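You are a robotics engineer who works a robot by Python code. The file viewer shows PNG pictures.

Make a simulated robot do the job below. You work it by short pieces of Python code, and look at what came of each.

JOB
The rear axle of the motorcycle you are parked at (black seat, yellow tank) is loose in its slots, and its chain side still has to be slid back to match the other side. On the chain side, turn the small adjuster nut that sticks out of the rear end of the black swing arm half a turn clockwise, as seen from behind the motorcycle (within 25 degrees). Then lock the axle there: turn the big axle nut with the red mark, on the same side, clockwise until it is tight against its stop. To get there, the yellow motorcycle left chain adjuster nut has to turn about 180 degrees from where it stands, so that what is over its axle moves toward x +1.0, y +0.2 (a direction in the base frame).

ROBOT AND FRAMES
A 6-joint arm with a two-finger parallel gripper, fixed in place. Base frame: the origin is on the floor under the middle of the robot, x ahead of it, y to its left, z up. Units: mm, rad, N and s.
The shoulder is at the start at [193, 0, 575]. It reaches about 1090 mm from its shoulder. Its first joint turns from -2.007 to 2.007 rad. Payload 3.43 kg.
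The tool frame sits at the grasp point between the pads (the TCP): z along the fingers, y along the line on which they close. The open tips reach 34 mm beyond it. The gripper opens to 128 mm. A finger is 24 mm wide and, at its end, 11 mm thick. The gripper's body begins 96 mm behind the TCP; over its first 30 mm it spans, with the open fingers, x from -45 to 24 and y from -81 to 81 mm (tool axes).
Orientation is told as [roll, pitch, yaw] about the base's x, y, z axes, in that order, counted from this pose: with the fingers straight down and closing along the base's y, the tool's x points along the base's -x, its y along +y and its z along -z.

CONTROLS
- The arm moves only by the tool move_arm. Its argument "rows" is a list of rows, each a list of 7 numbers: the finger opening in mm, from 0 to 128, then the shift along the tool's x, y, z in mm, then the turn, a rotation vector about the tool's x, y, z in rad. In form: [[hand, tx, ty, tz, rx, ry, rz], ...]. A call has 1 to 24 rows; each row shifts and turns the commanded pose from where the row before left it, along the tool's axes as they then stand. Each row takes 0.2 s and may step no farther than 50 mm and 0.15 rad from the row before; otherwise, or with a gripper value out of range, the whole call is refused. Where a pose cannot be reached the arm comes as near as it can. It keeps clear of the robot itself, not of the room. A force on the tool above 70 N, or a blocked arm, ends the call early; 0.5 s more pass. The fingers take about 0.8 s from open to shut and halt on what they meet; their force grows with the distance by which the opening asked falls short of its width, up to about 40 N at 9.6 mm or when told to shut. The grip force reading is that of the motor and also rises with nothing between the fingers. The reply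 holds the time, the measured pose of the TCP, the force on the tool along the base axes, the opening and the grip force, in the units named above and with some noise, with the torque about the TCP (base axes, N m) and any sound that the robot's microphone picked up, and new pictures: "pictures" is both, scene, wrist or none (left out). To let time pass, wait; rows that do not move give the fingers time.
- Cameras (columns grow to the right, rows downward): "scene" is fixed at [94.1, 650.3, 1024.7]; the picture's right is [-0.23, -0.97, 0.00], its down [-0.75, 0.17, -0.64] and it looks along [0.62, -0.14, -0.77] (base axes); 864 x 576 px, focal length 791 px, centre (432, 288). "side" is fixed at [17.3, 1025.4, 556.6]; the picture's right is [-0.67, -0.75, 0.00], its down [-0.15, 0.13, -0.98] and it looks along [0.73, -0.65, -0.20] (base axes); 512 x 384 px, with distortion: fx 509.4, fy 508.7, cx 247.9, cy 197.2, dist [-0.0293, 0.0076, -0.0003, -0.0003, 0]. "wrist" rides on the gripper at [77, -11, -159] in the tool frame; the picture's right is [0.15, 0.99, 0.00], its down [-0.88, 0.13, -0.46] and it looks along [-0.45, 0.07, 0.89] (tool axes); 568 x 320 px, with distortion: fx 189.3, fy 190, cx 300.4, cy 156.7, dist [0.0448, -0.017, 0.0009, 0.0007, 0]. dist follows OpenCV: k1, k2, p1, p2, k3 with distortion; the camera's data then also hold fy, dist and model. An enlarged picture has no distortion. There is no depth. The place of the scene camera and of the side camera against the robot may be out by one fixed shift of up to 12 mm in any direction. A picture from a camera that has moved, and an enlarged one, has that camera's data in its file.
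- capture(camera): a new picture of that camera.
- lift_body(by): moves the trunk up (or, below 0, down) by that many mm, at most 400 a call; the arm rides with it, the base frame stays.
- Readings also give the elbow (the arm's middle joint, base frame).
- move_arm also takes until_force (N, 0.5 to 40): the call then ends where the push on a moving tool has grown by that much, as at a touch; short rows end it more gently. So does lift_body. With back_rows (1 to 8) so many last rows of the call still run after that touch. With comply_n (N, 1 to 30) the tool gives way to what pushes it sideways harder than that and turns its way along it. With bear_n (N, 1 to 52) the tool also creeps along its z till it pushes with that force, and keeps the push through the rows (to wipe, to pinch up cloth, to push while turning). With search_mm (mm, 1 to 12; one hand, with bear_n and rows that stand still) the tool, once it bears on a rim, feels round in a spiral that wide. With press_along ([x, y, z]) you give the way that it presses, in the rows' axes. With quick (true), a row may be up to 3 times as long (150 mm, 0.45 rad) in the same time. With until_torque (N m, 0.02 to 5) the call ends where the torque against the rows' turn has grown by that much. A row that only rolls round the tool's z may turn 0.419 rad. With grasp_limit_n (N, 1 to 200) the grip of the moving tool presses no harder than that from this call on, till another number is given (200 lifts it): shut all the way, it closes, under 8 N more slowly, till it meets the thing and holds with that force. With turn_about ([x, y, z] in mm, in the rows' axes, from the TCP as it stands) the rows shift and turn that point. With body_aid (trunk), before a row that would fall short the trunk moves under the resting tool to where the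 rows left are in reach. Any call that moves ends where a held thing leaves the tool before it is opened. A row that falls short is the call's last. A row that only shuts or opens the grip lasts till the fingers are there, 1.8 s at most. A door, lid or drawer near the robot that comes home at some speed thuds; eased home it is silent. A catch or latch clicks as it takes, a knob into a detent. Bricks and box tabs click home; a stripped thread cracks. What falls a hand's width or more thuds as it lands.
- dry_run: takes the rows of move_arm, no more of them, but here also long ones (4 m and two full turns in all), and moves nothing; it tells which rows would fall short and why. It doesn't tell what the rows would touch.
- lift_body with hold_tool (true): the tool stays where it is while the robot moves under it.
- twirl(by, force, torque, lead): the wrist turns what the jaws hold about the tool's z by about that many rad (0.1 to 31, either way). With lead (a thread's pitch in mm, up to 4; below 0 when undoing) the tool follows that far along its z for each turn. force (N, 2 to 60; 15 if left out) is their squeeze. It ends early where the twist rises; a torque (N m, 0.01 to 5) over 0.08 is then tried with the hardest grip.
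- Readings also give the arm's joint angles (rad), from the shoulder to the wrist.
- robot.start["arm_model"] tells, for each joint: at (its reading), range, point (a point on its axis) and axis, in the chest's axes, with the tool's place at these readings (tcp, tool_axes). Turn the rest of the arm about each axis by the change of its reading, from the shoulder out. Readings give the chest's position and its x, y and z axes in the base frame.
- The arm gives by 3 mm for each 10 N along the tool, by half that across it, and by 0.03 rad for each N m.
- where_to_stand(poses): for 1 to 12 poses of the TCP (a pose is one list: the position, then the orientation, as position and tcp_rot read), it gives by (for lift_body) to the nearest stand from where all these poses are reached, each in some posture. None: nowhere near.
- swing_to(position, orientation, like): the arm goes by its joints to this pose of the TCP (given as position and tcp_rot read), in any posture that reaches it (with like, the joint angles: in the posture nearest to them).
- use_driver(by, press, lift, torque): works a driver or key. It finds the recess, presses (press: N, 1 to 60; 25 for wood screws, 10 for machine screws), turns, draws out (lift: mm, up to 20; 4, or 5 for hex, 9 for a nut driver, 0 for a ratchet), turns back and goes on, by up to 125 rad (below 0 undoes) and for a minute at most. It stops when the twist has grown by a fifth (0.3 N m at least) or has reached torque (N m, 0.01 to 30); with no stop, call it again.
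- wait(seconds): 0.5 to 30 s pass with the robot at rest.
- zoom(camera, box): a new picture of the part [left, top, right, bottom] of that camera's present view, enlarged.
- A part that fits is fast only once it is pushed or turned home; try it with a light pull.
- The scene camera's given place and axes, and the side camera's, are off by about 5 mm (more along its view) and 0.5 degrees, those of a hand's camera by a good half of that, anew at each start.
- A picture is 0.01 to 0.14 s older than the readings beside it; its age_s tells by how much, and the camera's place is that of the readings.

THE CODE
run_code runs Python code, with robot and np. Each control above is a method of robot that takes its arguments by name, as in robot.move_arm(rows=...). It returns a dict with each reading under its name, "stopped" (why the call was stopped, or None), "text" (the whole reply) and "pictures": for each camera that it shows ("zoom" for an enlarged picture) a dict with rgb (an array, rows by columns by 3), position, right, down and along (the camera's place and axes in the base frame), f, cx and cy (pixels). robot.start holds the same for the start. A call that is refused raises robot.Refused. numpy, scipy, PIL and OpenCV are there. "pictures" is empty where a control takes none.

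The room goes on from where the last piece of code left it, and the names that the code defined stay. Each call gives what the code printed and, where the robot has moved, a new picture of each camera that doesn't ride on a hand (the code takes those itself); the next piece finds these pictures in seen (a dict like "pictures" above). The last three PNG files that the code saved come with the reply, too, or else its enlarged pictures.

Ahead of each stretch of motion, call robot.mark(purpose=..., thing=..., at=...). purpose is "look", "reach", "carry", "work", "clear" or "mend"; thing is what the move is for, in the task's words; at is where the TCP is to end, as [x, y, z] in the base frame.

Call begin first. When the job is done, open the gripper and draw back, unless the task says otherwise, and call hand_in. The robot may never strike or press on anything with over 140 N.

Request:
begin()

```text
The code runs in /workdir/runs/start0.
clock: 0.0
position: [764.1, 232.6, 458.8]
tcp_rot: [0.0, 0.0, 0.0]
wrist_force: [-0.5, 0.0, 0.0]
ft_torque: [0.01, -0.01, -0.02]
width: 127.9
grip_force: 0.0
joint angles: [-0.387, 0.529, 0.0, 1.649, 0.0, 0.963, 0.387]
elbow: [423.5, 93.1, 916.2]
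trunk travel left (down, up): [-90.0, 700.0]
chest position: [193.1, 0.4, 574.8]
chest axes: [[1.0, 0.0, -0.0001], [0.0, 1.0, -0.0001], [0.0001, 0.0001, 1.0]]
at 0 s; pictures: scene, side
```

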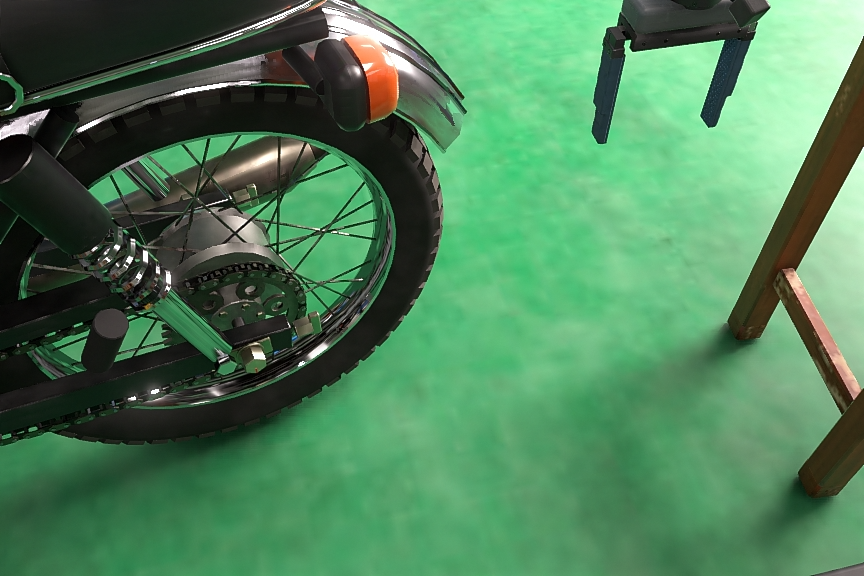

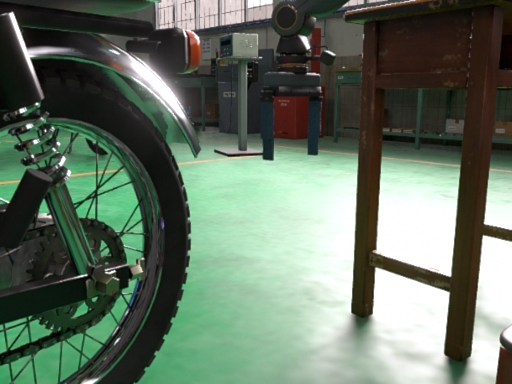

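```python
print(robot.start.keys())
for k,v in robot.start.items():
    if k not in('pictures',): print(k, v)
for k,v in robot.start['pictures'].items():
    print(k,{a:b for a,b in v.items() if a!='rgb'})
z1=robot.zoom(camera='scene',box=[210,290,354,386])
z2=robot.zoom(camera='side',box=[70,240,166,312])
w=robot.capture(camera='wrist')
from PIL import Image
Image.fromarray(z1['pictures']['zoom']['rgb']).save('z1.png')
Image.fromarray(z2['pictures']['zoom']['rgb']).save('z2.png')
Image.fromarray(w['pictures']['wrist']['rgb']).save('w.png')
for p in (z1['pictures']['zoom'],z2['pictures']['zoom'],w['pictures']['wrist']):
    print({a:b for a,b in p.items() if a!='rgb'},p['rgb'].shape)
```

```text
dict_keys(['stopped', 'text', 'clock', 'position', 'tcp_rot', 'wrist_force', 'ft_torque', 'width', 'grip_force', 'joint angles', 'elbow', 'trunk travel left (down, up)', 'chest position', 'chest axes', 'pictures', 'arm_model'])
stopped None
text clock: 0.0
position: [764.1, 232.6, 458.8]
tcp_rot: [0.0, 0.0, 0.0]
wrist_force: [-0.5, 0.0, 0.0]
ft_torque: [0.01, -0.01, -0.02]
width: 127.9
grip_force: 0.0
joint angles: [-0.387, 0.529, 0.0, 1.649, 0.0, 0.963, 0.387]
elbow: [423.5, 93.1, 916.2]
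trunk travel left (down, up): [-90.0, 700.0]
chest position: [193.1, 0.4, 574.8]
chest axes: [[1.0, 0.0, -0.0001], [0.0, 1.0, -0.0001], [0.0001, 0.0001, 1.0]]
clock 0.0
position [764.1, 232.6, 458.8]
tcp_rot [0.0, 0.0, 0.0]
wrist_force [-0.5, 0.0, 0.0]
ft_torque [0.01, -0.01, -0.02]
width 127.9
grip_force 0.0
joint angles [-0.387, 0.529, 0.0, 1.649, 0.0, 0.963, 0.387]
elbow [423.5, 93.1, 916.2]
trunk travel left (down, up) [-90.0, 700.0]
chest position [193.1, 0.4, 574.8]
chest axes [[1.0, 0.0, -0.0001], [0.0, 1.0, -0.0001], [0.0001, 0.0001, 1.0]]
arm_model {'at': [-0.38676, 0.52936, 0.0, 1.64916, -0.00017, 0.96307, 0.38676], 'range': [[-1.95477, 1.95477], [-0.31416, 2.70526], [0.0, 0.0], [0.03491, 2.56563], [-2.86234, 2.86234], [-2.00713, 2.00713], [-3.00197, 3.00197]], 'point': [[-0.1, 0.0, -99.9], [-0.1, 0.0, 0.1], [58.8, 23.9, 108.9], [229.1, 93.3, 341.9], [353.0, 143.7, 298.9], [570.2, 232.2, 135.9], [570.2, 232.2, 65.9]], 'axis': [[0.0001, 0.0001, -1.0], [-0.3772, 0.9262, 0.0], [0.0, 0.0, 0.0], [-0.3772, 0.9262, 0.0], [0.7604, 0.3097, -0.5709], [-0.3772, 0.9261, -0.0001], [0.0001, 0.0, -1.0]], 'slides': [False, False, False, False, False, False, False], 'tcp': [570.2, 232.2, -115.1], 'tool_axes': [[-1.0, -0.0001, -0.0001], [-0.0001, 1.0, 0.0], [0.0001, 0.0, -1.0]]}
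scene {'position': array([  94.1,  650.3, 1024.7]), 'right': array([-0.2251, -0.9743,  0.    ]), 'down': array([-0.7476,  0.1727, -0.6413]), 'along': array([ 0.6248, -0.1443, -0.7673]), 'f': 791.3, 'cx': 432.0, 'cy': 288.0, 'age_s': 0.041}
wrist {'position': array([686.6, 220.6, 618.5]), 'right': array([-1.453e-01,  9.894e-01,  1.000e-04]), 'down': array([0.8808, 0.1293, 0.4554]), 'along': array([ 0.4506,  0.0662, -0.8903]), 'f': 189.3, 'cx': 300.4, 'cy': 156.7, 'fy': 190.0, 'dist': array([ 0.0448, -0.017 ,  0.0009,  0.0007,  0.    ]), 'model': 'radial', 'age_s': 0.03}
side {'position': array([  17.3, 1025.4,  556.6]), 'right': array([-0.6664, -0.7456,  0.    ]), 'down': array([-0.149 ,  0.1332, -0.9798]), 'along': array([ 0.7305, -0.653 , -0.1999]), 'f': 509.4, 'cx': 247.9, 'cy': 197.2, 'fy': 508.7, 'dist': array([-0.0293,  0.0076, -0.0003, -0.0003,  0.    ]), 'model': 'radial', 'age_s': 0.035}
{'position': array([  94.1,  650.3, 1024.7]), 'right': array([-0.2251, -0.9743,  0.    ]), 'down': array([-0.7476,  0.1727, -0.6413]), 'along': array([ 0.6248, -0.1443, -0.7673]), 'f': 4747.6, 'cx': 1332.0, 'cy': -12.0, 'age_s': 0.041} (576, 864, 3)
{'position': array([  17.3, 1025.4,  556.6]), 'right': array([-0.6664, -0.7456,  0.    ]), 'down': array([-0.149 ,  0.1332, -0.9798]), 'along': array([ 0.7305, -0.653 , -0.1999]), 'f': 2691.8, 'cx': 944.5, 'cy': -226.6, 'age_s': 0.035} (384, 512, 3)
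{'position': array([686.6, 220.6, 618.5]), 'right': array([-1.453e-01,  9.894e-01,  1.000e-04]), 'down': array([0.8808, 0.1293, 0.4554]), 'along': array([ 0.4506,  0.0662, -0.8903]), 'f': 189.3, 'cx': 300.4, 'cy': 156.7, 'fy': 190.0, 'dist': array([ 0.0448, -0.017 ,  0.0009,  0.0007,  0.    ]), 'model': 'radial', 'age_s': 0.03} (320, 568, 3)
at 0 s; pictures: z1.png, z2.png, w.png
```

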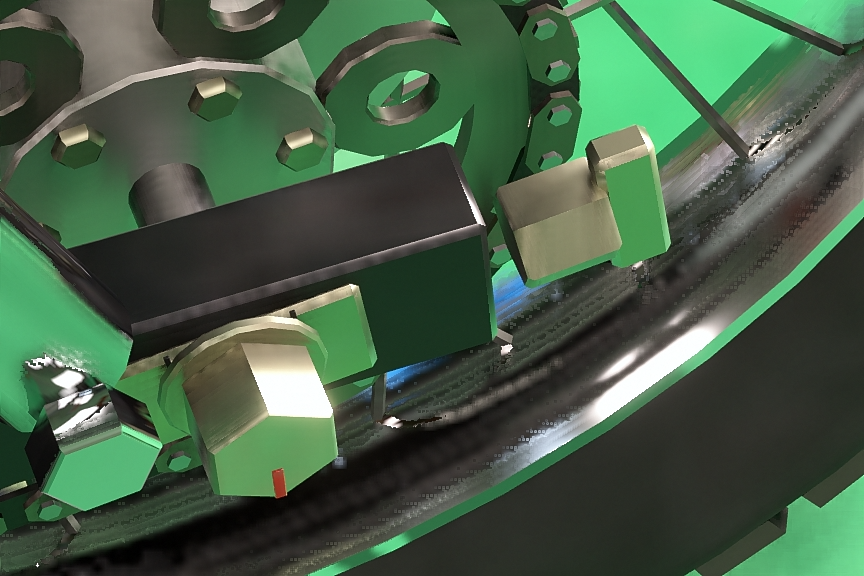

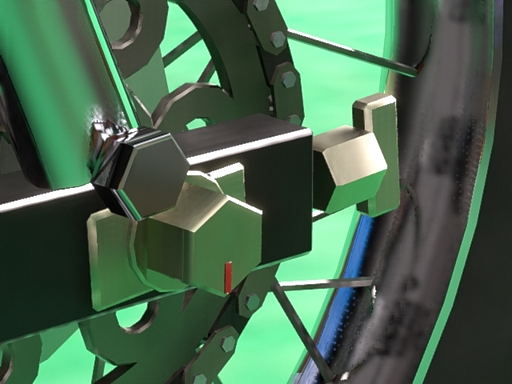

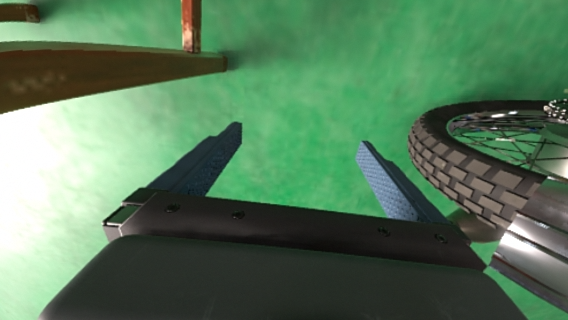

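```python
def sv(r,name,key='zoom',s=1):
    im=Image.fromarray(r['pictures'][key]['rgb'])
    if s!=1: im=im.resize((int(im.width*s),int(im.height*s)),Image.LANCZOS)
    im.save(name); return r['pictures'][key]
A=sv(robot.zoom(camera='scene',box=[280,300,340,340]),'a.png')
B=sv(robot.zoom(camera='side',box=[112,250,160,286]),'b.png',s=2)
C=sv(robot.zoom(camera='scene',box=[200,160,290,220]),'c.png')
for p in (A,B,C):
    print({a:b for a,b in p.items() if a!='rgb'},p['rgb'].shape)
```

```text
{'position': array([  94.1,  650.3, 1024.7]), 'right': array([-0.2251, -0.9743,  0.    ]), 'down': array([-0.7476,  0.1727, -0.6413]), 'along': array([ 0.6248, -0.1443, -0.7673]), 'f': 11394.3, 'cx': 2188.8, 'cy': -172.8, 'age_s': 0.041} (576, 864, 3)
{'position': array([  17.3, 1025.4,  556.6]), 'right': array([-0.6664, -0.7456,  0.    ]), 'down': array([-0.149 ,  0.1332, -0.9798]), 'along': array([ 0.7305, -0.653 , -0.1999]), 'f': 5402.3, 'cx': 1444.9, 'cy': -561.8, 'age_s': 0.035} (384, 512, 3)
{'position': array([  94.1,  650.3, 1024.7]), 'right': array([-0.2251, -0.9743,  0.    ]), 'down': array([-0.7476,  0.1727, -0.6413]), 'along': array([ 0.6248, -0.1443, -0.7673]), 'f': 7596.2, 'cx': 2227.2, 'cy': 1228.8, 'age_s': 0.041} (576, 864, 3)
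at 0 s; pictures: a.png, b.png, c.png
```

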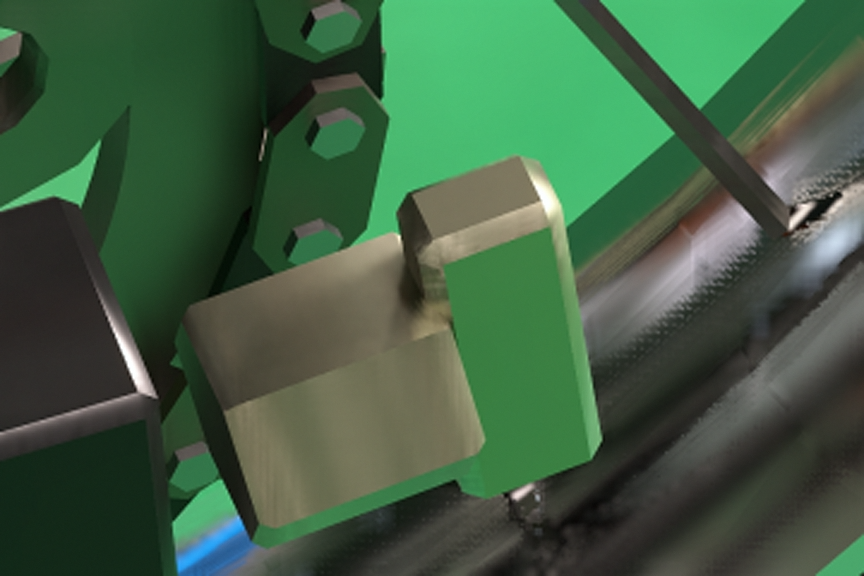

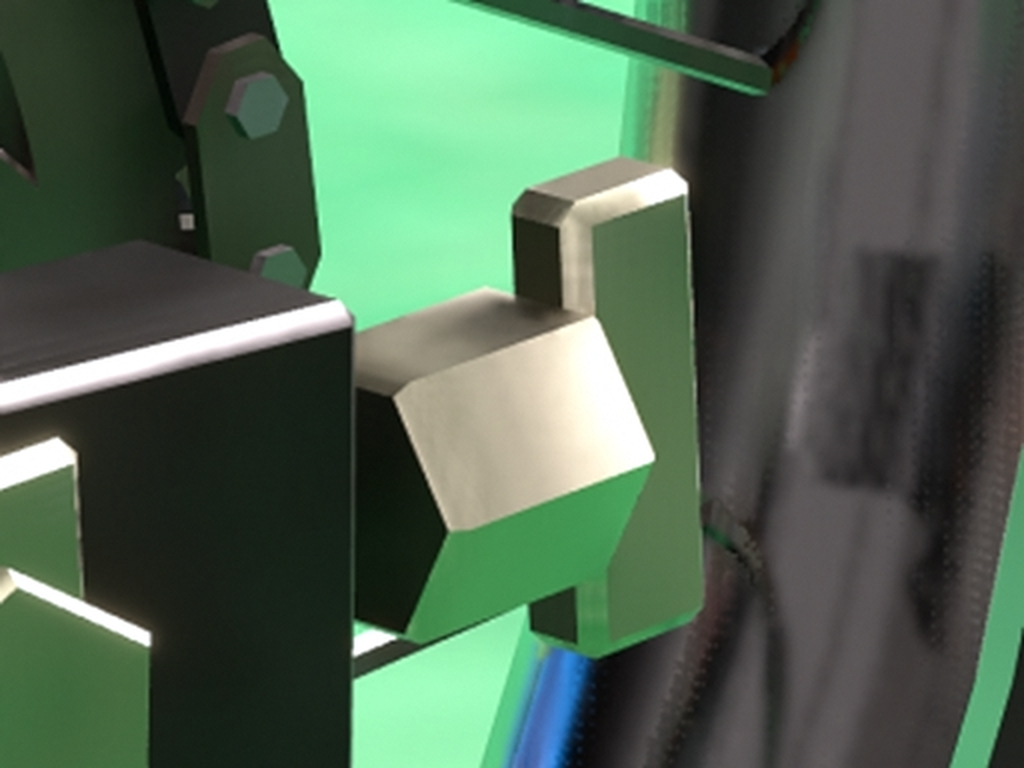

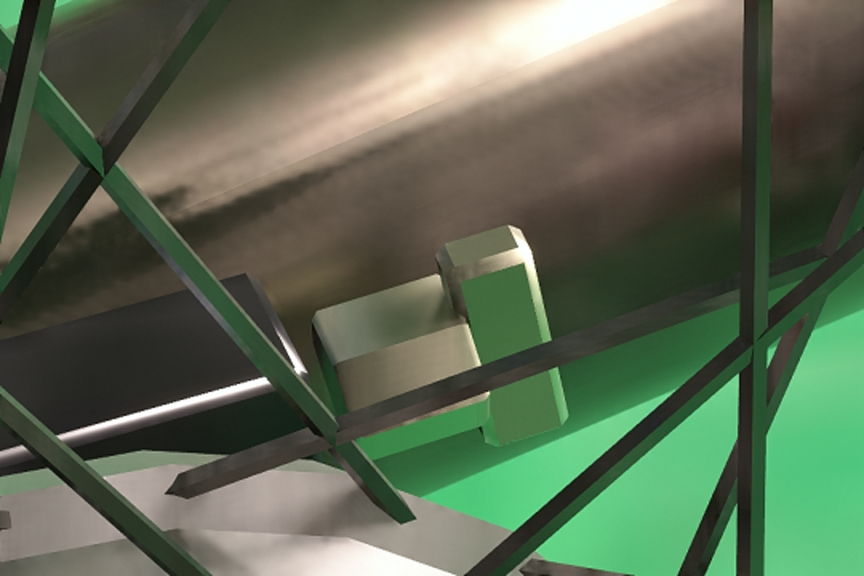

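```python
import cv2
np.set_printoptions(precision=3,suppress=True,linewidth=160)
def ray(p,uv):
    if 'dist' in p:
        K=np.array([[p['f'],0,p['cx']],[0,p['fy'],p['cy']],[0,0,1]])
        x,y=cv2.undistortPoints(np.array([[uv]],float),K,np.array(p['dist'],float))[0,0]
    else:
        x=(uv[0]-p['cx'])/p['f']; y=(uv[1]-p['cy'])/p.get('fy',p['f'])
    d=p['along']+x*p['right']+y*p['down']
    return np.array(p['position'],float),d/np.linalg.norm(d)
def tri(*obs):
    M=np.zeros((3,3));b=np.zeros(3);rs=[ray(*o) for o in obs]
    for o,d in rs:
        P=np.eye(3)-np.outer(d,d);M+=P;b+=P@o
    X=np.linalg.solve(M,b)
    return X,[round(float(np.linalg.norm(np.cross(X-o,d))),2) for o,d in rs]
def proj(p,X):
    X=np.atleast_2d(X)-p['position']
    c=np.stack([X@p['right'],X@p['down'],X@p['along']],1)
    if 'dist' in p:
        K=np.array([[p['f'],0,p['cx']],[0,p['fy'],p['cy']],[0,0,1]])
        return cv2.projectPoints(c,np.zeros(3),np.zeros(3),K,np.array(p['dist'],float))[0][:,0]
    return np.stack([c[:,0]/c[:,2]*p['f']+p['cx'],c[:,1]/c[:,2]*p.get('fy',p['f'])+p['cy']],1)
Z1=z1['pictures']['zoom'];Z2=z2['pictures']['zoom']
pts={'hex near rear':((484,447),(654,458)),'hex near front':((256,530),(452,532)),'hex topnear front':((224,411),(398,392)),'hex topnear rear':((450,328),(595,318)),'hex topfar rear':((398,233),(487,289)),'bar top rear':((550,230),(686,194)),'bar top front':((445,265),(594,226)),'bar bot rear':((591,459),(699,608)),'arm corner':((152,398),(345,312)),'arm far corner':((62,198),(138,240))}
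for k,(a,b) in pts.items(): print(k,*tri((A,a),(B,(b[0]/2,b[1]/2))))
nut=[((269,417),(228,196)),((332,417),(262,212)),((337,461),(261,263)),((279,497),(227,295)),((216,494),(190,283)),((212,453),(193,231))]
N=[]
for a,b in nut:
    X,e=tri((Z1,a),(Z2,b));N.append(X);print(X,e)
N=np.array(N);print(N.mean(0),np.linalg.norm(N-N.mean(0),axis=1),np.linalg.svd(N-N.mean(0))[2][2])
# gripper views for calibration
G1=sv(robot.zoom(camera='scene',box=[570,20,780,160]),'a.png')
G2=sv(robot.zoom(camera='side',box=[235,80,355,170]),'b.png',s=2)
```

```text
hex near rear [657.046 661.433 295.92 ] [1.82, 1.82]
hex near front [652.444 680.017 296.36 ] [1.65, 1.65]
hex topnear front [657.85  680.728 305.204] [1.62, 1.62]
hex topnear rear [662.465 662.455 305.007] [1.9, 1.9]
hex topfar rear [672.72  665.226 305.174] [1.83, 1.83]
bar top rear [665.307 653.302 311.405] [1.82, 1.82]
bar top front [663.56  661.797 311.43 ] [1.7, 1.7]
bar bot rear [665.917 653.313 280.302] [1.83, 1.83]
arm corner [654.574 685.931 312.915] [1.86, 1.86]
arm far corner [675.15  690.555 313.916] [1.8, 1.8]
[618.535 728.738 314.811] [1.97, 1.97]
[621.557 718.234 307.072] [1.87, 1.87]
[621.24  719.468 293.626] [1.83, 1.83]
[618.658 730.908 288.961] [1.51, 1.51]
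[617.217 741.41  295.522] [1.47, 1.47]
[616.844 739.857 308.975] [1.59, 1.59]
[619.008 729.769 301.494] [13.365 13.064 13.153 12.59  13.206 12.744] [0.981 0.195 0.022]
at 0 s; pictures: a.png, b.png
```

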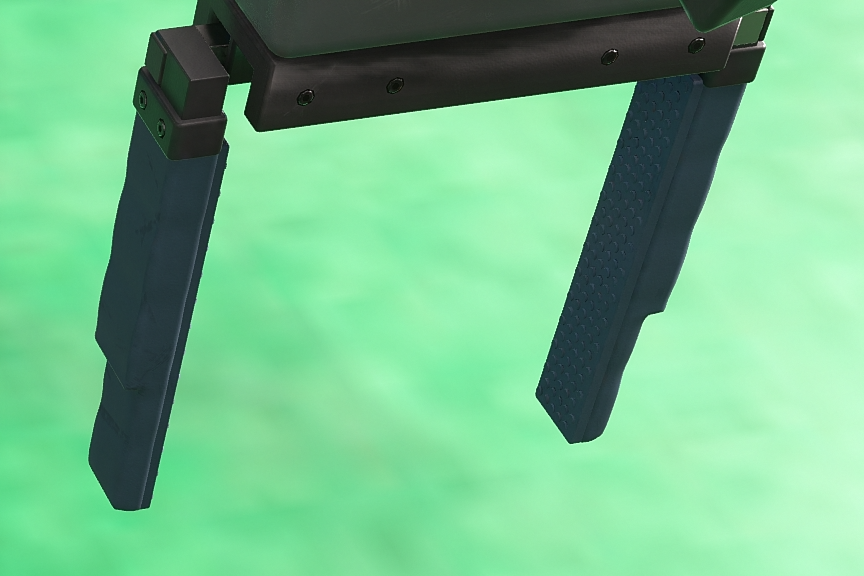

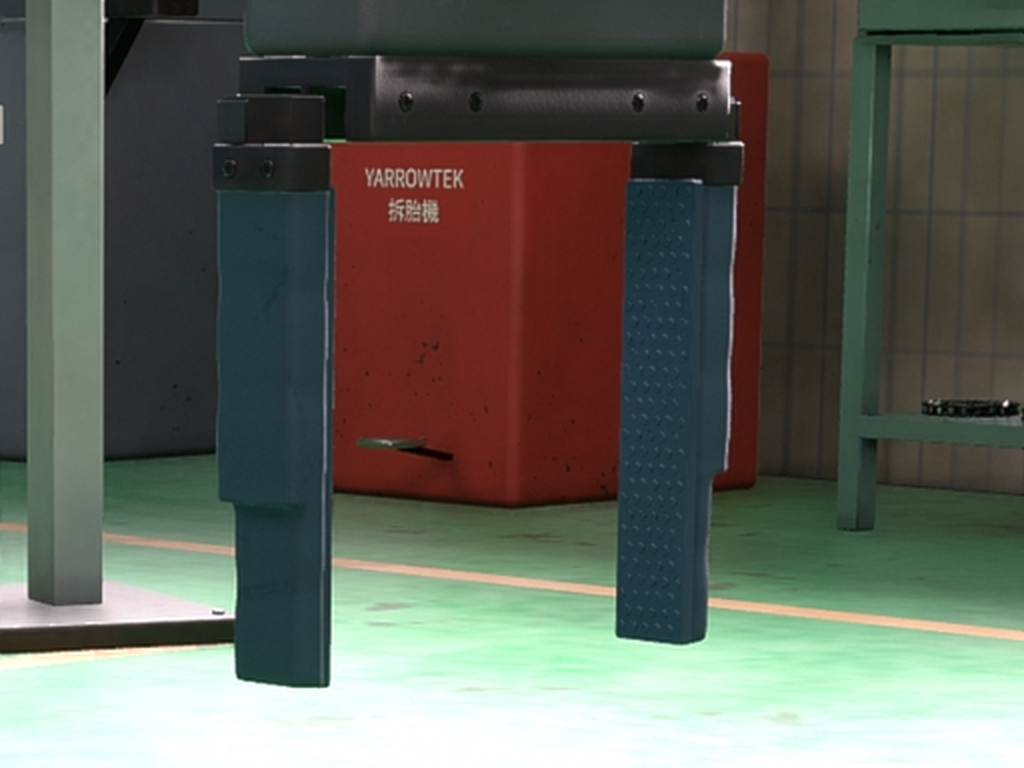

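```python
g={'R far':((536,397),(617,636)),'R near':((571,443),(686,643)),'s1':((306,97),(406,101)),'s2':((396,85),(476,101)),'s3':((610,57),(639,102)),'s4':((697,45),(703,102)),'L near inner':((150,507),(329,686))}
for k,(a,b) in g.items(): print(k,*tri((G1,a),(G2,(b[0]/2,b[1]/2))))
P=np.array([[776.1,168.6,424.8],[752.1,168.6,424.8],[752.1,296.6,424.8]])
print(proj(G1,P),proj(G2,P)*2,G1['f'],G2['f'])
W0=sv(robot.zoom(camera='wrist',box=[400,70,568,200]),'a.png',s=2)
S=sv(robot.zoom(camera='side',box=[0,150,256,384]),'b.png',s=2)
S2=sv(robot.zoom(camera='scene',box=[60,190,460,460]),'c.png',s=1.3)
```

```text
R far [780.964 158.399 420.074] [2.8, 2.8]
R near [757.974 157.891 420.411] [2.3, 2.3]
s1 [747.752 275.552 559.102] [2.57, 2.57]
s2 [747.77  251.348 559.122] [2.72, 2.72]
s3 [747.397 192.875 559.045] [2.77, 2.77]
s4 [747.29  168.743 559.126] [2.75, 2.75]
L near inner [759.226 287.814 420.013] [2.54, 2.54]
[[507.695 393.088]
 [543.526 443.859]
 [125.657 508.683]] [[615.667 626.775]
 [685.189 634.745]
 [334.075 676.445]] 3255.5 2163.0
at 0 s; pictures: a.png, b.png, c.png
```

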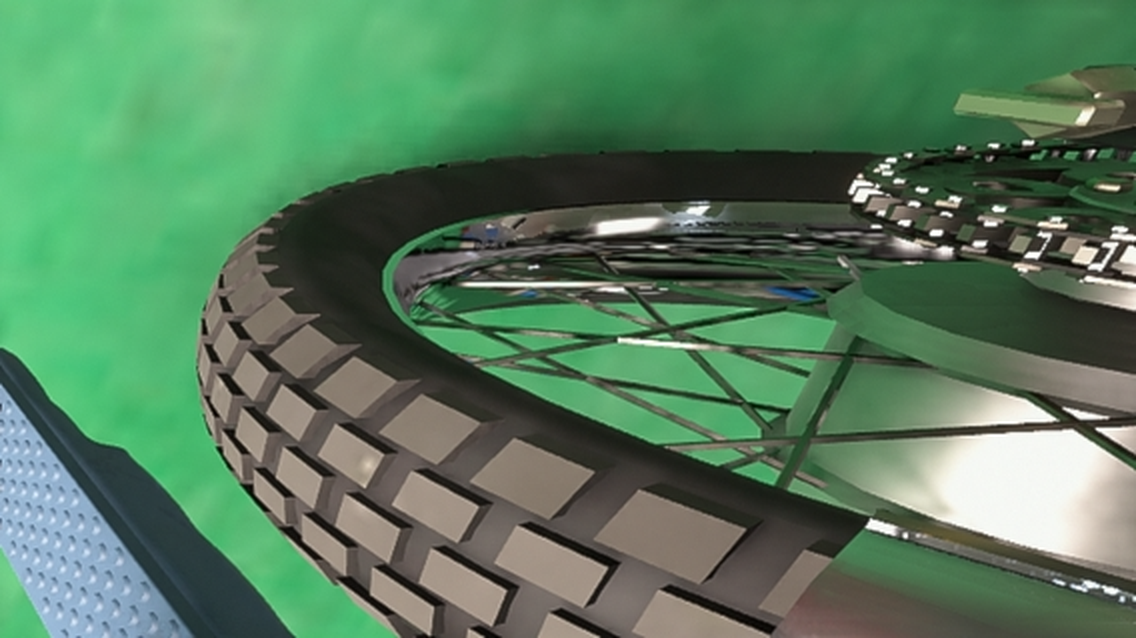

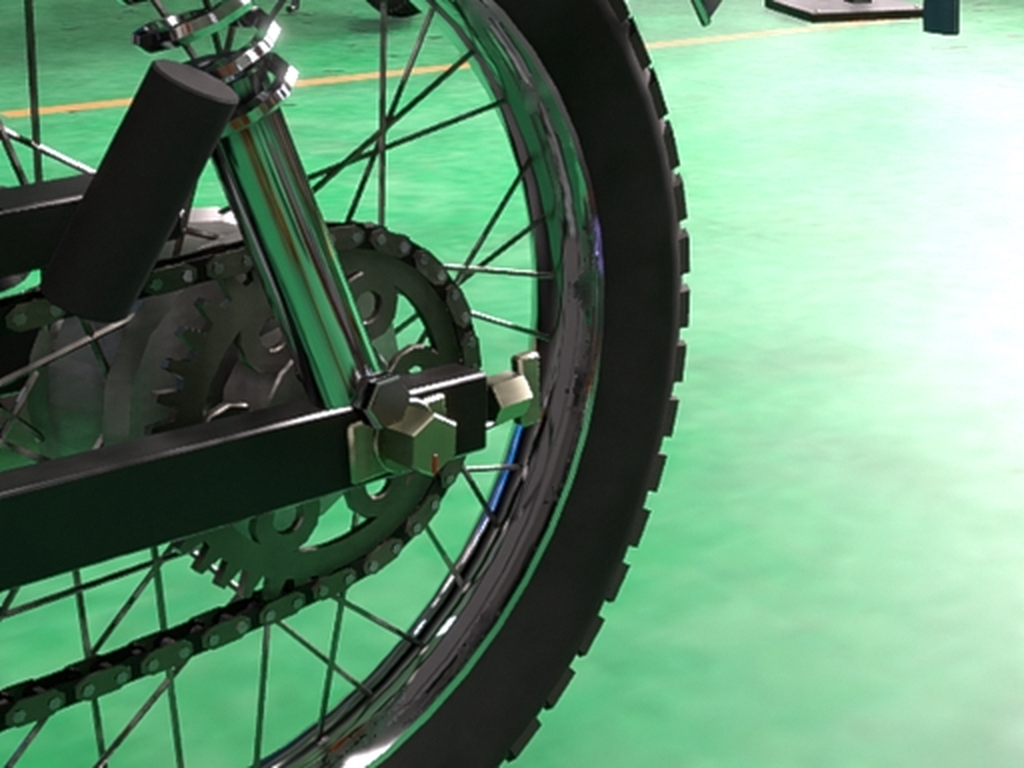

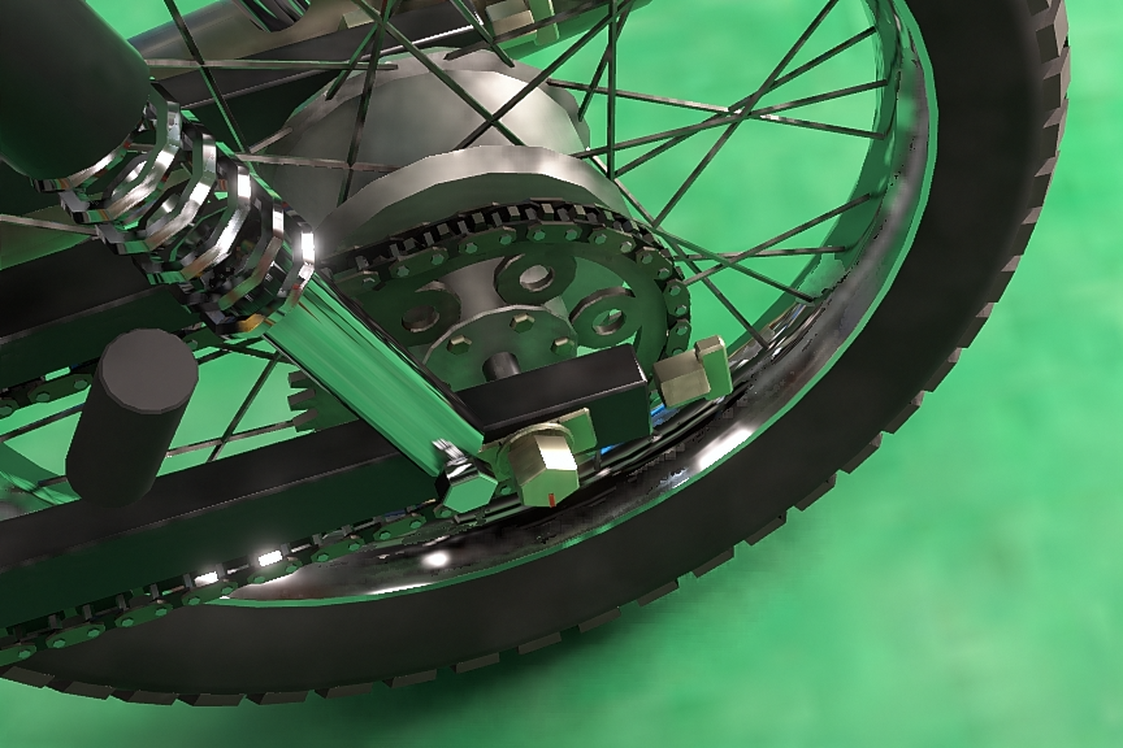

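```python
def onz(p,uv,z):
    o,d=ray(p,uv);return o+d*(z-o[2])/d[2]
def onplane(p,uv,P0,n):
    o,d=ray(p,uv);return o+d*((np.array(P0)-o)@n)/(d@n)
# direction of swing arm from scene camera
a=onz(Z1,(133,330),314);b=onz(Z1,(484,229),314);print(a,b,np.degrees(np.arctan2(-(a-b)[0],(a-b)[1])))
l=onz(A,(550,230),312);r=onz(C,(524,264),312);print(l,r,np.linalg.norm(r-l),np.degrees(np.arctan2((r-l)[1],(r-l)[0])))
l=onz(A,(152,398),314);r=onz(C,(303,371),314);print(l,r,np.linalg.norm(r-l),np.degrees(np.arctan2((r-l)[1],(r-l)[0])))
G3=sv(robot.zoom(camera='side',box=[220,0,380,120]),'a.png',s=2)
W1=sv(robot.zoom(camera='wrist',box=[520,70,568,106]),'b.png',s=2)
S3=sv(robot.zoom(camera='scene',box=[260,0,500,260]),'c.png',s=1.3)
print(W1['rgb'].shape,S3['rgb'].shape)
```

```text
[642.564 750.068 314.   ] [651.263 684.502 314.   ] 7.558069343230151
[663.151 652.046 312.   ] [894.48  704.565 312.   ] 237.21634456318137 12.791079978177939
[652.033 684.539 314.   ] [877.786 735.188 314.   ] 231.36544039078768 12.645253052450947
(319, 568, 3) (576, 864, 3)
at 0 s; pictures: a.png, b.png, c.png
```

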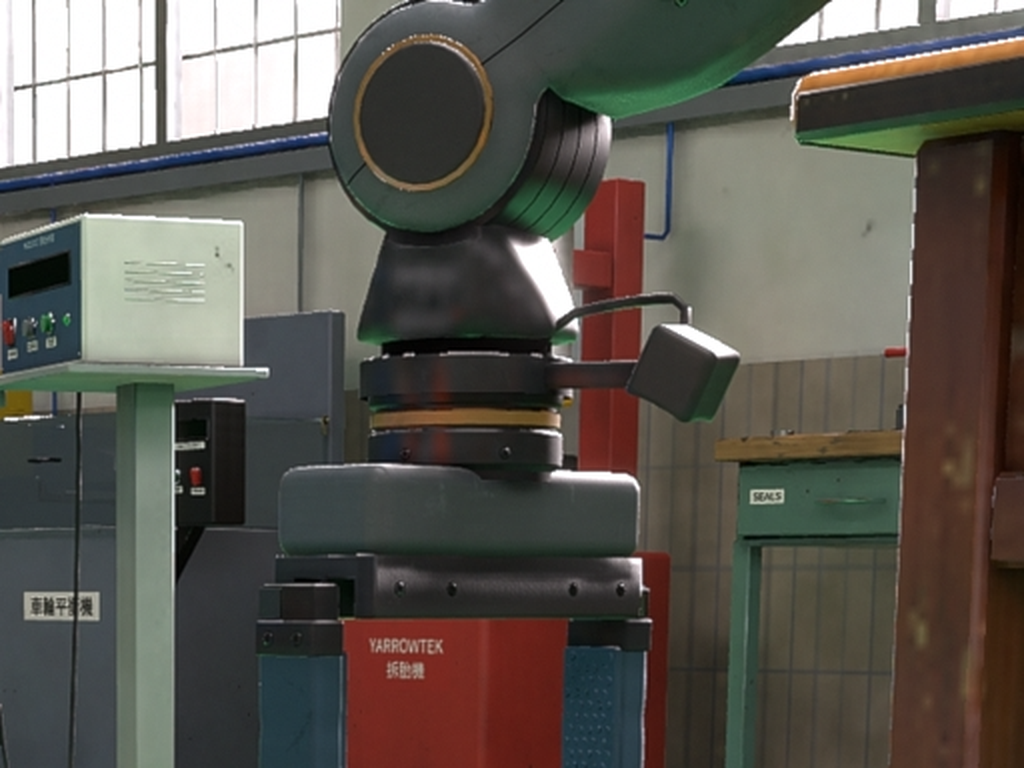

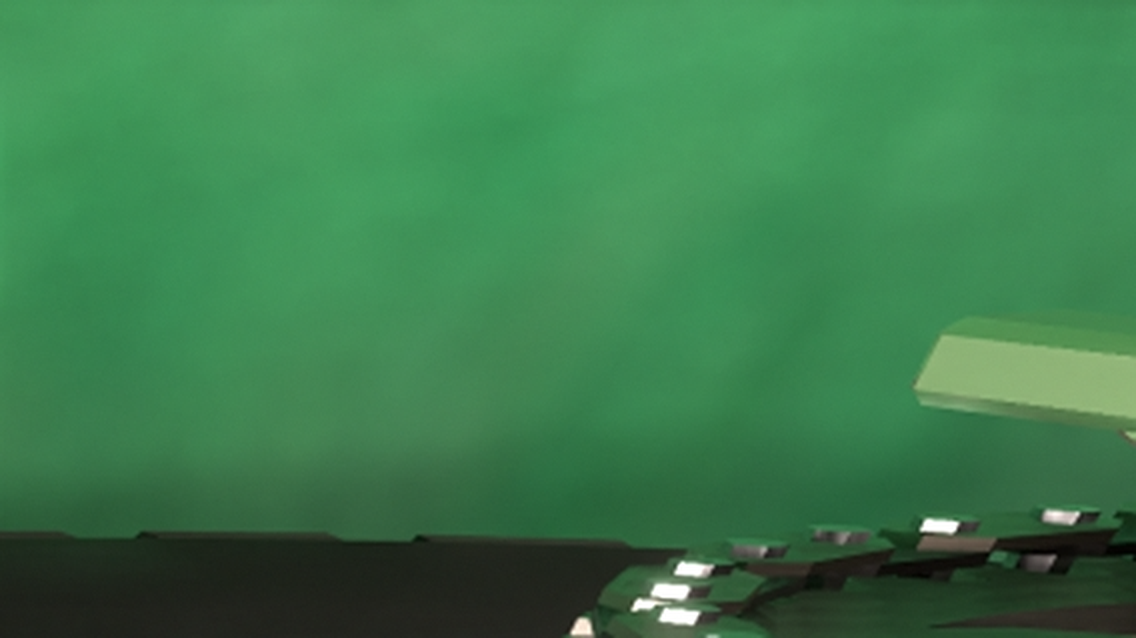

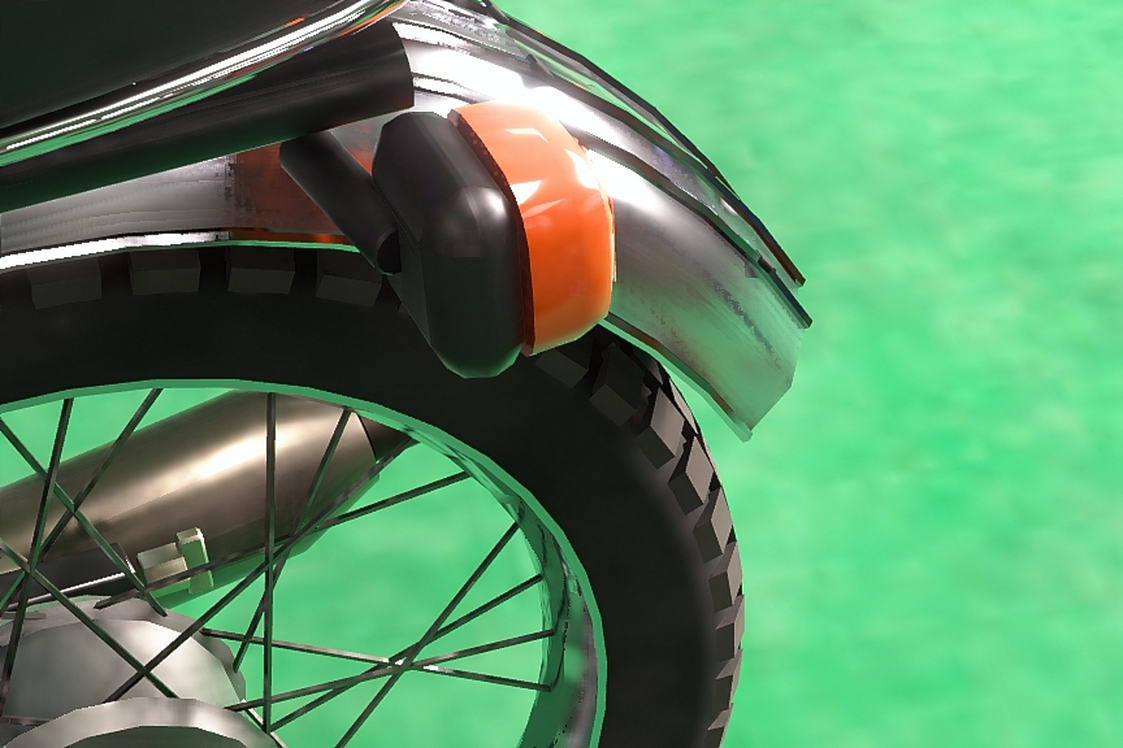

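```python
yaw=np.radians(12.7)
n=np.array([np.cos(yaw),np.sin(yaw),0]);f=np.array([-np.sin(yaw),np.cos(yaw),0]);up=np.array([0,0,1.])
off=np.array([5.5,-10,-4.6])
adj=np.array([667.6,663.8,295.8])-off   # hex rear face centre
ax=N.mean(0)-off
def mf(X): 
    X=np.array(X)-adj; return np.array([X@n,X@f,X@up])
print('axle nut',mf(ax))
# wrist rays
for nm,uv in {'bar bottom rear':(958,103),'bar top rear':(1085,113),'chain':(852,185)}.items():
    print(nm,mf(onplane(W0,np.array(uv)/2,adj-11*f,f)))
axc=adj+f*mf(ax)[1]+up*mf(ax)[2]
for uv in [(400,176),(500,162),(600,155),(700,152),(800,153),(385,270),(430,232),(550,210),(700,201),(800,201),(410,325),(500,375),(700,458)]:
    o,d=ray(W0,np.array(uv)/2); res=[]
    for lat in (55,60,65,70,75,80,85,90):
        X=mf(onplane(W0,np.array(uv)/2,adj+lat*n,n))-mf(axc);res.append(round(np.hypot(X[1],X[2])))
    print(uv,res)
sc=robot.start['pictures']['scene'];sd=robot.start['pictures']['side']
for uv in [(394,230),(240,133),(330,348),(160,409)]:
    res=[]
    for lat in (55,60,65,70,75,80,85,90):
        X=mf(onplane(sc,uv,adj+off+lat*n,n)-off)-mf(axc);res.append(round(np.hypot(X[1],X[2])))
    print('scene rim',uv,res)
for nm,a,b in [('fender corner',(444,152),(196,158)),('lamp',(385,85),(195,50)),('shock bolt',(227,368),(97,273)),('peg top',(111,324),(37,176)),('table leg',(745,338),(364,317)),('table leg2',(820,495),(458,359))]:
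    X,e=tri((sc,a),(sd,b));print(nm,X-off,mf(X-off),e)
for nm,a,b in [('rail corner L',(259,131),(375,140)),('rail corner R',(727,69),(729,141))]:
    X,e=tri((G1,a),(G2,np.array(b)/2));print(nm,X-off-np.array(robot.start['position']),e)
```

```text
axle nut [-32.9    75.038   5.694]
bar bottom rear [  6.958 -11.    -20.502]
bar top rear [  5.289 -11.     11.337]
chain [ 39.117 -11.    -38.844]
(400, 176) [233, 237, 243, 251, 260, 271, 283, 297]
(500, 162) [206, 214, 225, 238, 252, 268, 285, 303]
(600, 155) [183, 196, 211, 228, 246, 266, 286, 307]
(700, 152) [165, 182, 201, 221, 243, 265, 288, 312]
(800, 153) [149, 169, 191, 214, 237, 262, 286, 312]
(385, 270) [263, 255, 248, 242, 237, 233, 230, 228]
(430, 232) [228, 222, 218, 215, 214, 215, 217, 221]
(550, 210) [178, 175, 174, 176, 180, 187, 195, 205]
(700, 201) [129, 129, 133, 141, 151, 164, 179, 195]
(800, 201) [100, 103, 111, 123, 138, 154, 172, 192]
(410, 325) [288, 278, 269, 261, 253, 245, 238, 232]
(500, 375) [295, 285, 274, 264, 254, 245, 235, 227]
(700, 458) [302, 290, 279, 267, 256, 245, 234, 223]
scene rim (394, 230) [212, 213, 214, 216, 217, 219, 221, 223]
scene rim (240, 133) [246, 242, 238, 235, 231, 228, 224, 220]
scene rim (330, 348) [179, 186, 192, 198, 205, 211, 218, 225]
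scene rim (160, 409) [182, 188, 194, 199, 205, 211, 217, 224]
fender corner [756.219 493.693 445.947] [  52.221 -196.392  145.547] [1.74, 1.74]
lamp [646.452 572.742 624.478] [-37.482 -95.145 324.078] [0.39, 0.39]
shock bolt [597.264 767.032 335.66 ] [-42.753 105.205  35.26 ] [2.62, 2.62]
peg top [566.625 842.929 473.027] [-55.956 185.981 172.627] [2.0, 2.0]
table leg [717.417  -1.511  -3.471] [ -94.501 -670.95  -303.871] [4.31, 4.31]
table leg2 [447.729  26.736  -1.47 ] [-351.381 -584.105 -301.87 ] [7.93, 7.93]
rail corner L [-21.404  63.234  96.038] [2.19, 2.19]
rail corner R [-20.719 -66.274  95.22 ] [2.78, 2.78]
at 0 s; pictures: none, as the robot has not moved
```

```python
D=sv(robot.zoom(camera='scene',box=[208,335,277,381]),'a.png',s=1.25)
E=sv(robot.zoom(camera='side',box=[78,258,132,299]),'b.png',s=2)
print(D['rgb'].shape,E['rgb'].shape)
```

```text
(576, 864, 3) (384, 512, 3)
at 0 s; pictures: a.png, b.png
```

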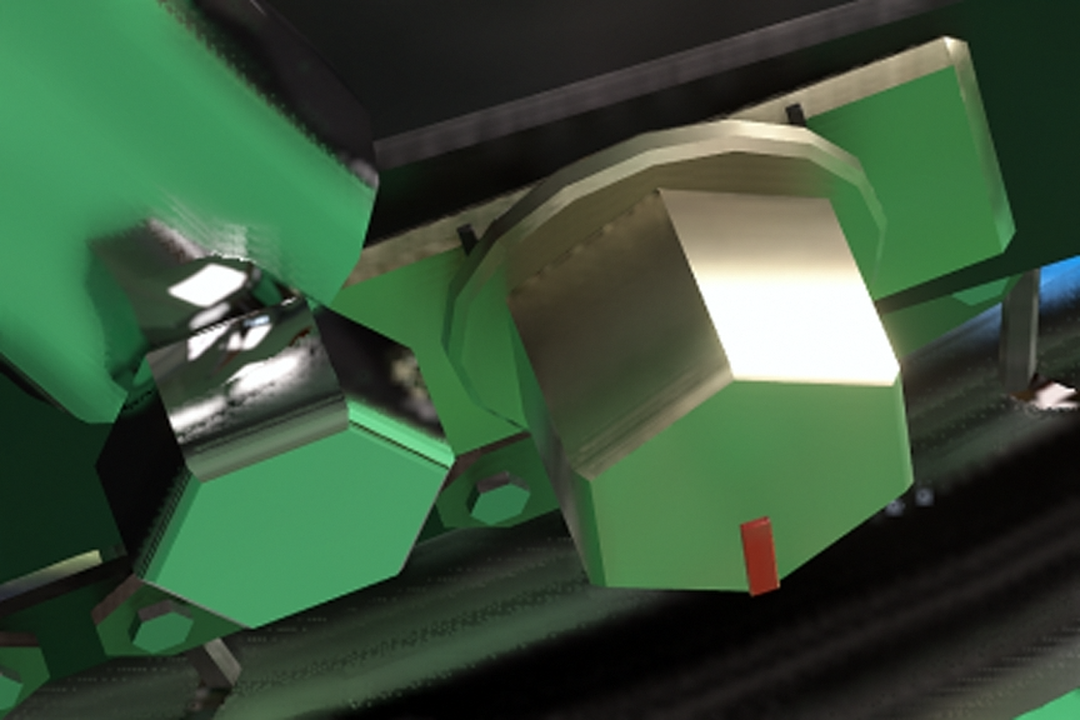

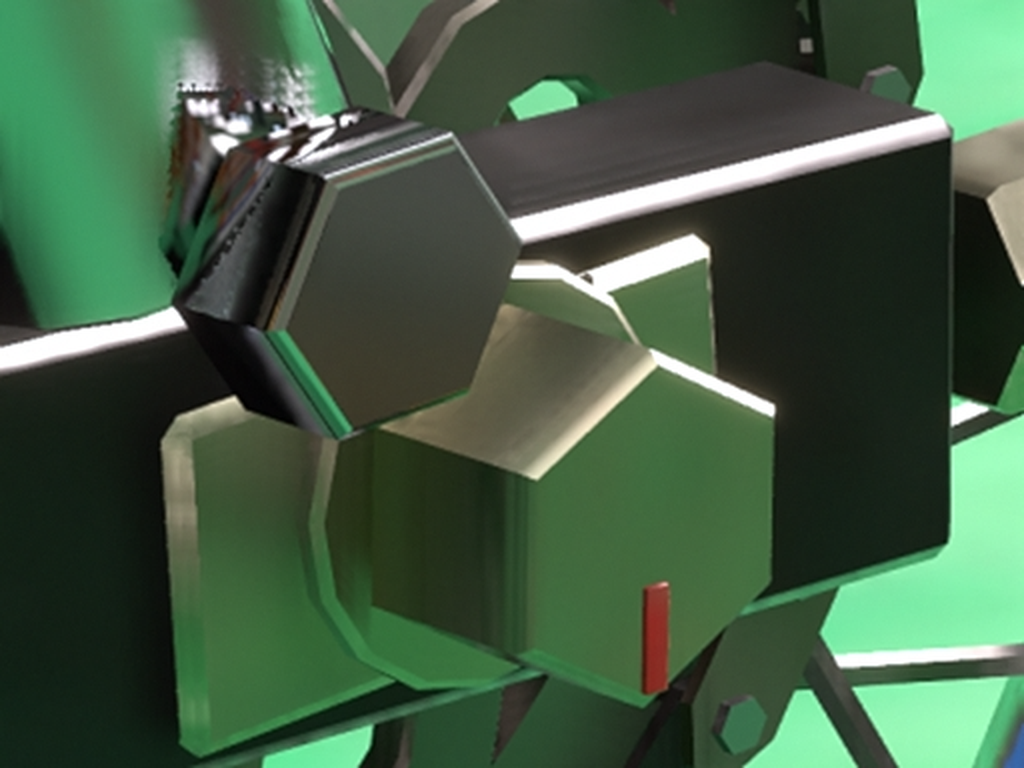

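```python
def T2(a,b): return tri((D,np.array(a)/1.25),(E,np.array(b)/2))
bolt=[((203,483),(338,192)),((350,428),(450,152)),((447,470),(518,245)),((398,575),(468,388)),((250,627),(350,428)),((155,584),(286,330))]
Bo=np.array([mf(T2(a,b)[0]-off) for a,b in bolt]);print(Bo,Bo.mean(0))
nut=[((735,381),(655,361)),((893,387),(770,418)),((908,487),(769,588)),((607,584),(532,650)),((592,480),(537,481))]
Nn=np.array([mf(T2(a,b)[0]-off) for a,b in nut]);print(Nn,Nn[1:].mean(0))
print('nut base top',mf(T2((660,190),(503,305))[0]-off),'base left-up',mf(T2((508,293),(375,428))[0]-off))
print('bolt base',mf(T2((97,465),(176,305))[0]-off))
print(Bo-Nn[1:].mean(0))
from scipy.spatial.transform import Rotation as Ro, Slerp
from scipy.optimize import least_squares
R0=np.diag([-1.,1,-1])
def Rof(rpy): return Ro.from_euler('xyz',rpy).as_matrix()@R0
def rpyof(R): return Ro.from_matrix(R@R0.T).as_euler('xyz')
am=robot.start['arm_model'];chest=np.array(robot.start['chest position'])
def fk(q,chest=chest):
    R=np.eye(3);t=np.zeros(3);ps=[]
    for i in range(7):
        p=np.array(am['point'][i]);a=np.array(am['axis'][i]);ps.append(R@p+t+chest)
        if np.linalg.norm(a)<.5: continue
        Ri=Ro.from_rotvec(a/np.linalg.norm(a)*(q[i]-am['at'][i])).as_matrix()
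        t=t+R@(p-Ri@p);R=R@Ri
    return R@np.array(am['tcp'])+t+chest,R@np.array(am['tool_axes']).T,np.array(ps)
def ik(P,R,q0):
    idx=[0,1,3,4,5,6]
    def r(x):
        q=np.zeros(7);q[idx]=x;p,Rr,_=fk(q)
        return np.r_[(p-P)/200,Ro.from_matrix(Rr.T@R).as_rotvec()]
    s=least_squares(r,np.array(q0)[idx]);q=np.zeros(7);q[idx]=s.x
    return q,s.cost
def Rz(a): return Ro.from_rotvec([0,0,a]).as_matrix()
Radj=np.stack([-up,-n,f],1);print(np.linalg.det(Radj))
q=np.array(robot.start['joint angles'])
P0=np.array(robot.start['position']);P1=adj-95*f
sl=Slerp([0,1],Ro.from_matrix([R0,Radj]))
for s in np.linspace(0,1,11):
    q,c=ik(P0+(P1-P0)*s,sl(s).as_matrix(),q);p,R,ps=fk(q);print(round(s,1),q,round(c,6),mf(p),mf(ps[5]))
for a in (np.pi/2,np.pi):
    q,c=ik(adj-35*f,Radj@Rz(a),q);print(q,c)
```

```text
[[-44.907 109.625  43.889]
 [-44.481  99.648  43.715]
 [-44.532  94.513  35.519]
 [-44.922  99.758  26.755]
 [-45.05  109.942  27.086]
 [-45.23  114.76   35.627]] [-44.854 104.708  35.432]
[[-32.923  73.843  18.163]
 [-32.628  63.525  10.573]
 [-32.025  64.213  -2.442]
 [-32.543  86.106   0.104]
 [-32.732  84.942  12.563]] [-32.482  74.697   5.199]
nut base top [-15.559  73.574  18.72 ] base left-up [-15.272  85.477  12.928]
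bolt base [-34.146 115.509  35.355]
[[-12.425  34.929  38.69 ]
 [-11.999  24.951  38.515]
 [-12.05   19.817  30.319]
 [-12.44   25.062  21.555]
 [-12.568  35.245  21.887]
 [-12.748  40.064  30.428]]
1.0
0.0 [-0.386  0.532  0.     1.647 -0.     0.962  0.386] 0.0 [   2.508 -452.83   158.4  ] [   2.533 -452.836  409.4  ]
0.1 [-0.406  0.494  0.     1.766  0.138  0.738  0.173] 0.0 [   2.258 -417.047  142.56 ] [ -29.959 -446.684  389.713]
0.2 [-0.42   0.482  0.     1.865  0.395  0.539 -0.172] 0.0 [   2.007 -381.264  126.72 ] [ -57.104 -443.765  362.518]
0.3 [-0.43   0.501  0.     1.941  0.876  0.419 -0.754] 0.0 [   1.756 -345.481  110.88 ] [ -77.576 -442.457  328.373]
0.4 [-0.437  0.552  0.     1.986  1.455  0.451 -1.449] 0.0 [   1.505 -309.698   95.04 ] [ -90.376 -441.055  288.183]
0.5 [-0.445  0.633  0.     1.995  1.803  0.603 -1.928] 0.0 [   1.254 -273.915   79.2  ] [ -94.882 -437.862  243.153]
0.6 [-0.456  0.739  0.     1.963  1.945  0.794 -2.214] 0.0 [   1.003 -238.132   63.36 ] [ -90.884 -431.268  194.723]
0.7 [-0.471  0.862  0.     1.888  1.983  0.981 -2.402] 0.0 [   0.753 -202.349   47.52 ] [ -78.593 -419.834  144.502]
0.8 [-0.492  0.994  0.     1.77   1.967  1.151 -2.536] 0.0 [   0.502 -166.566   31.68 ] [ -58.628 -402.357   94.188]
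0.9 [-0.519  1.132  0.     1.607  1.923  1.297 -2.632] 0.0 [   0.251 -130.783   15.84 ] [ -31.987 -377.933   45.484]
1.0 [-0.552  1.279  0.     1.394  1.868  1.424 -2.695] 0.0 [ -0. -95.   0.] [   0.    -346.       0.011]
[-0.638  1.311  0.     1.307  1.936  1.367 -1.084] 6.2663020839419664e-18
[-0.638  1.311  0.     1.307  1.936  1.367  0.487] 5.652662134984032e-18
at 0 s; pictures: none, as the robot has not moved
```

```python
def rows_from(P,R,poses):
    rows=[]
    for (p,r,w) in poses:
        rows.append([float(w)]+list(map(float,R.T@(p-P)))+list(map(float,Ro.from_matrix(R.T@r).as_rotvec())))
        P,R=p,r
    return rows
def prof(k,a=4,b=4):
    v=np.ones(k)
    v[:a]=np.minimum(v[:a],(np.arange(a)+1)/(a+1)); v[k-b:]=np.minimum(v[k-b:],((np.arange(b)+1)/(b+1))[::-1])
    return np.cumsum(v)/v.sum()
def bez(Ps,s):
    Ps=[np.array(p,float) for p in Ps]
    while len(Ps)>1: Ps=[a+(b-a)*s for a,b in zip(Ps[:-1],Ps[1:])]
    return Ps[0]
def box(x,y,z,k=4): return np.array([[a,b,c] for a in np.linspace(*x,k) for b in np.linspace(*y,k) for c in np.linspace(*z,k)])
def hand_pts(w):
    cyl=np.array([[r*np.cos(t),r*np.sin(t),z] for t in np.linspace(0,6.28,16) for r,z in((38,-160),(38,-190),(52,-225),(55,-251),(52,-285))])
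    return np.vstack([box((-12,12),(w/2,w/2+17),(-96,34)),box((-12,12),(-w/2-17,-w/2),(-96,34)),box((-24,24),(-66,66),(-142,-96),6),box((-45,0),(-25,25),(-142,-96)),box((60,105),(-32,10),(-200,-148)),cyl])
wc=mf(axc)
obs=[]
for t in np.linspace(0,2*np.pi,180):
    for lat,r in((90,215),(88,225),(81,245),(78,262),(80,285),(90,300),(118,310),(146,300)):
        obs.append([lat,wc[1]+r*np.cos(t),wc[2]+r*np.sin(t)])
for t in np.radians(np.linspace(25,120,40)):
    for lat,r in((52,305),(60,330),(85,345),(118,352)):
        obs.append([lat,wc[1]-r*np.cos(t),wc[2]+r*np.sin(t)])
obs+=list(box((-70,10),(-110,-30),(285,360)))
obs=np.array(obs);obsW=adj+obs[:,:1]*n+obs[:,1:2]*f+obs[:,2:]*up
from scipy.spatial import cKDTree
tree=cKDTree(obsW)
Ppre=adj-68*f
ctrl=[P0,P0-70*n+90*f-90*up,Ppre-150*f-45*n,Ppre]
poses=[(bez(ctrl,s),sl(min(1,s)).as_matrix(),128+(28-128)*min(1,s*1.5)) for s in prof(22)]
rows=rows_from(P0,R0,poses)
q=np.array(robot.start['joint angles'])
for (p,R,wd),r in zip(poses,rows):
    q,c=ik(p,R,q);ps=fk(q)[2]
    arm=np.array([ps[3]+(ps[5]-ps[3])*t for t in np.linspace(0,1,12)])
    print(mf(p).round(),round(tree.query(p+hand_pts(wd)@R.T)[0].min()),round(tree.query(arm)[0].min()),round(np.linalg.norm(r[1:4])),round(np.linalg.norm(r[4:]),3),q.round(2))
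print(robot.dry_run(rows=rows)['text'])
```

```text
[   0. -450.  155.] 148 330 5 0.025 [-0.39  0.52  0.    1.67  0.01  0.93  0.37]
[  -4. -444.  149.] 147 330 10 0.049 [-0.39  0.51  0.    1.71  0.04  0.87  0.32]
[ -10. -434.  141.] 144 330 14 0.074 [-0.4   0.49  0.    1.78  0.09  0.78  0.25]
[ -17. -421.  129.] 139 331 19 0.099 [-0.4   0.47  0.    1.85  0.17  0.67  0.12]
[ -25. -403.  115.] 134 332 23 0.124 [-0.41  0.45  0.    1.93  0.33  0.54 -0.09]
[ -31. -385.  102.] 131 332 23 0.124 [-0.41  0.46  0.    2.    0.57  0.43 -0.39]
[ -36. -366.   89.] 130 330 23 0.124 [-0.42  0.47  0.    2.05  0.93  0.37 -0.81]
[ -39. -346.   77.] 131 327 23 0.124 [-0.42  0.5   0.    2.09  1.34  0.37 -1.28]
[ -41. -326.   66.] 131 321 24 0.124 [-0.43  0.54  0.    2.11  1.67  0.44 -1.68]
[ -42. -305.   55.] 125 314 24 0.124 [-0.44  0.59  0.    2.12  1.87  0.54 -1.96]
[ -42. -283.   45.] 107 305 24 0.124 [-0.45  0.65  0.    2.11  1.98  0.65 -2.15]
[ -41. -261.   36.] 89 295 24 0.124 [-0.46  0.71  0.    2.09  2.04  0.76 -2.29]
[ -38. -238.   28.] 76 283 24 0.124 [-0.47  0.78  0.    2.05  2.07  0.86 -2.39]
[ -35. -214.   21.] 72 269 25 0.124 [-0.48  0.85  0.    2.    2.07  0.96 -2.48]
[ -31. -191.   15.] 69 255 25 0.124 [-0.5   0.92  0.    1.93  2.06  1.06 -2.54]
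[ -26. -167.   10.] 71 240 25 0.124 [-0.51  1.    0.    1.85  2.03  1.14 -2.59]
[ -20. -142.    5.] 64 224 25 0.124 [-0.53  1.07  0.    1.75  2.    1.21 -2.63]
[ -14. -118.    2.] 41 198 26 0.124 [-0.55  1.14  0.    1.64  1.97  1.28 -2.66]
[ -9. -98.   1.] 30 172 21 0.099 [-0.57  1.2   0.    1.53  1.94  1.33 -2.67]
[ -4. -83.   0.] 21 152 16 0.074 [-0.58  1.24  0.    1.45  1.92  1.37 -2.68]
[ -1. -73.   0.] 16 137 10 0.049 [-0.59  1.28  0.    1.39  1.91  1.39 -2.68]
[  0. -68.   0.] 13 130 5 0.025 [-0.59  1.29  0.    1.36  1.9   1.4  -2.68]
every row is in reach
at 0 s; pictures: scene, side
```

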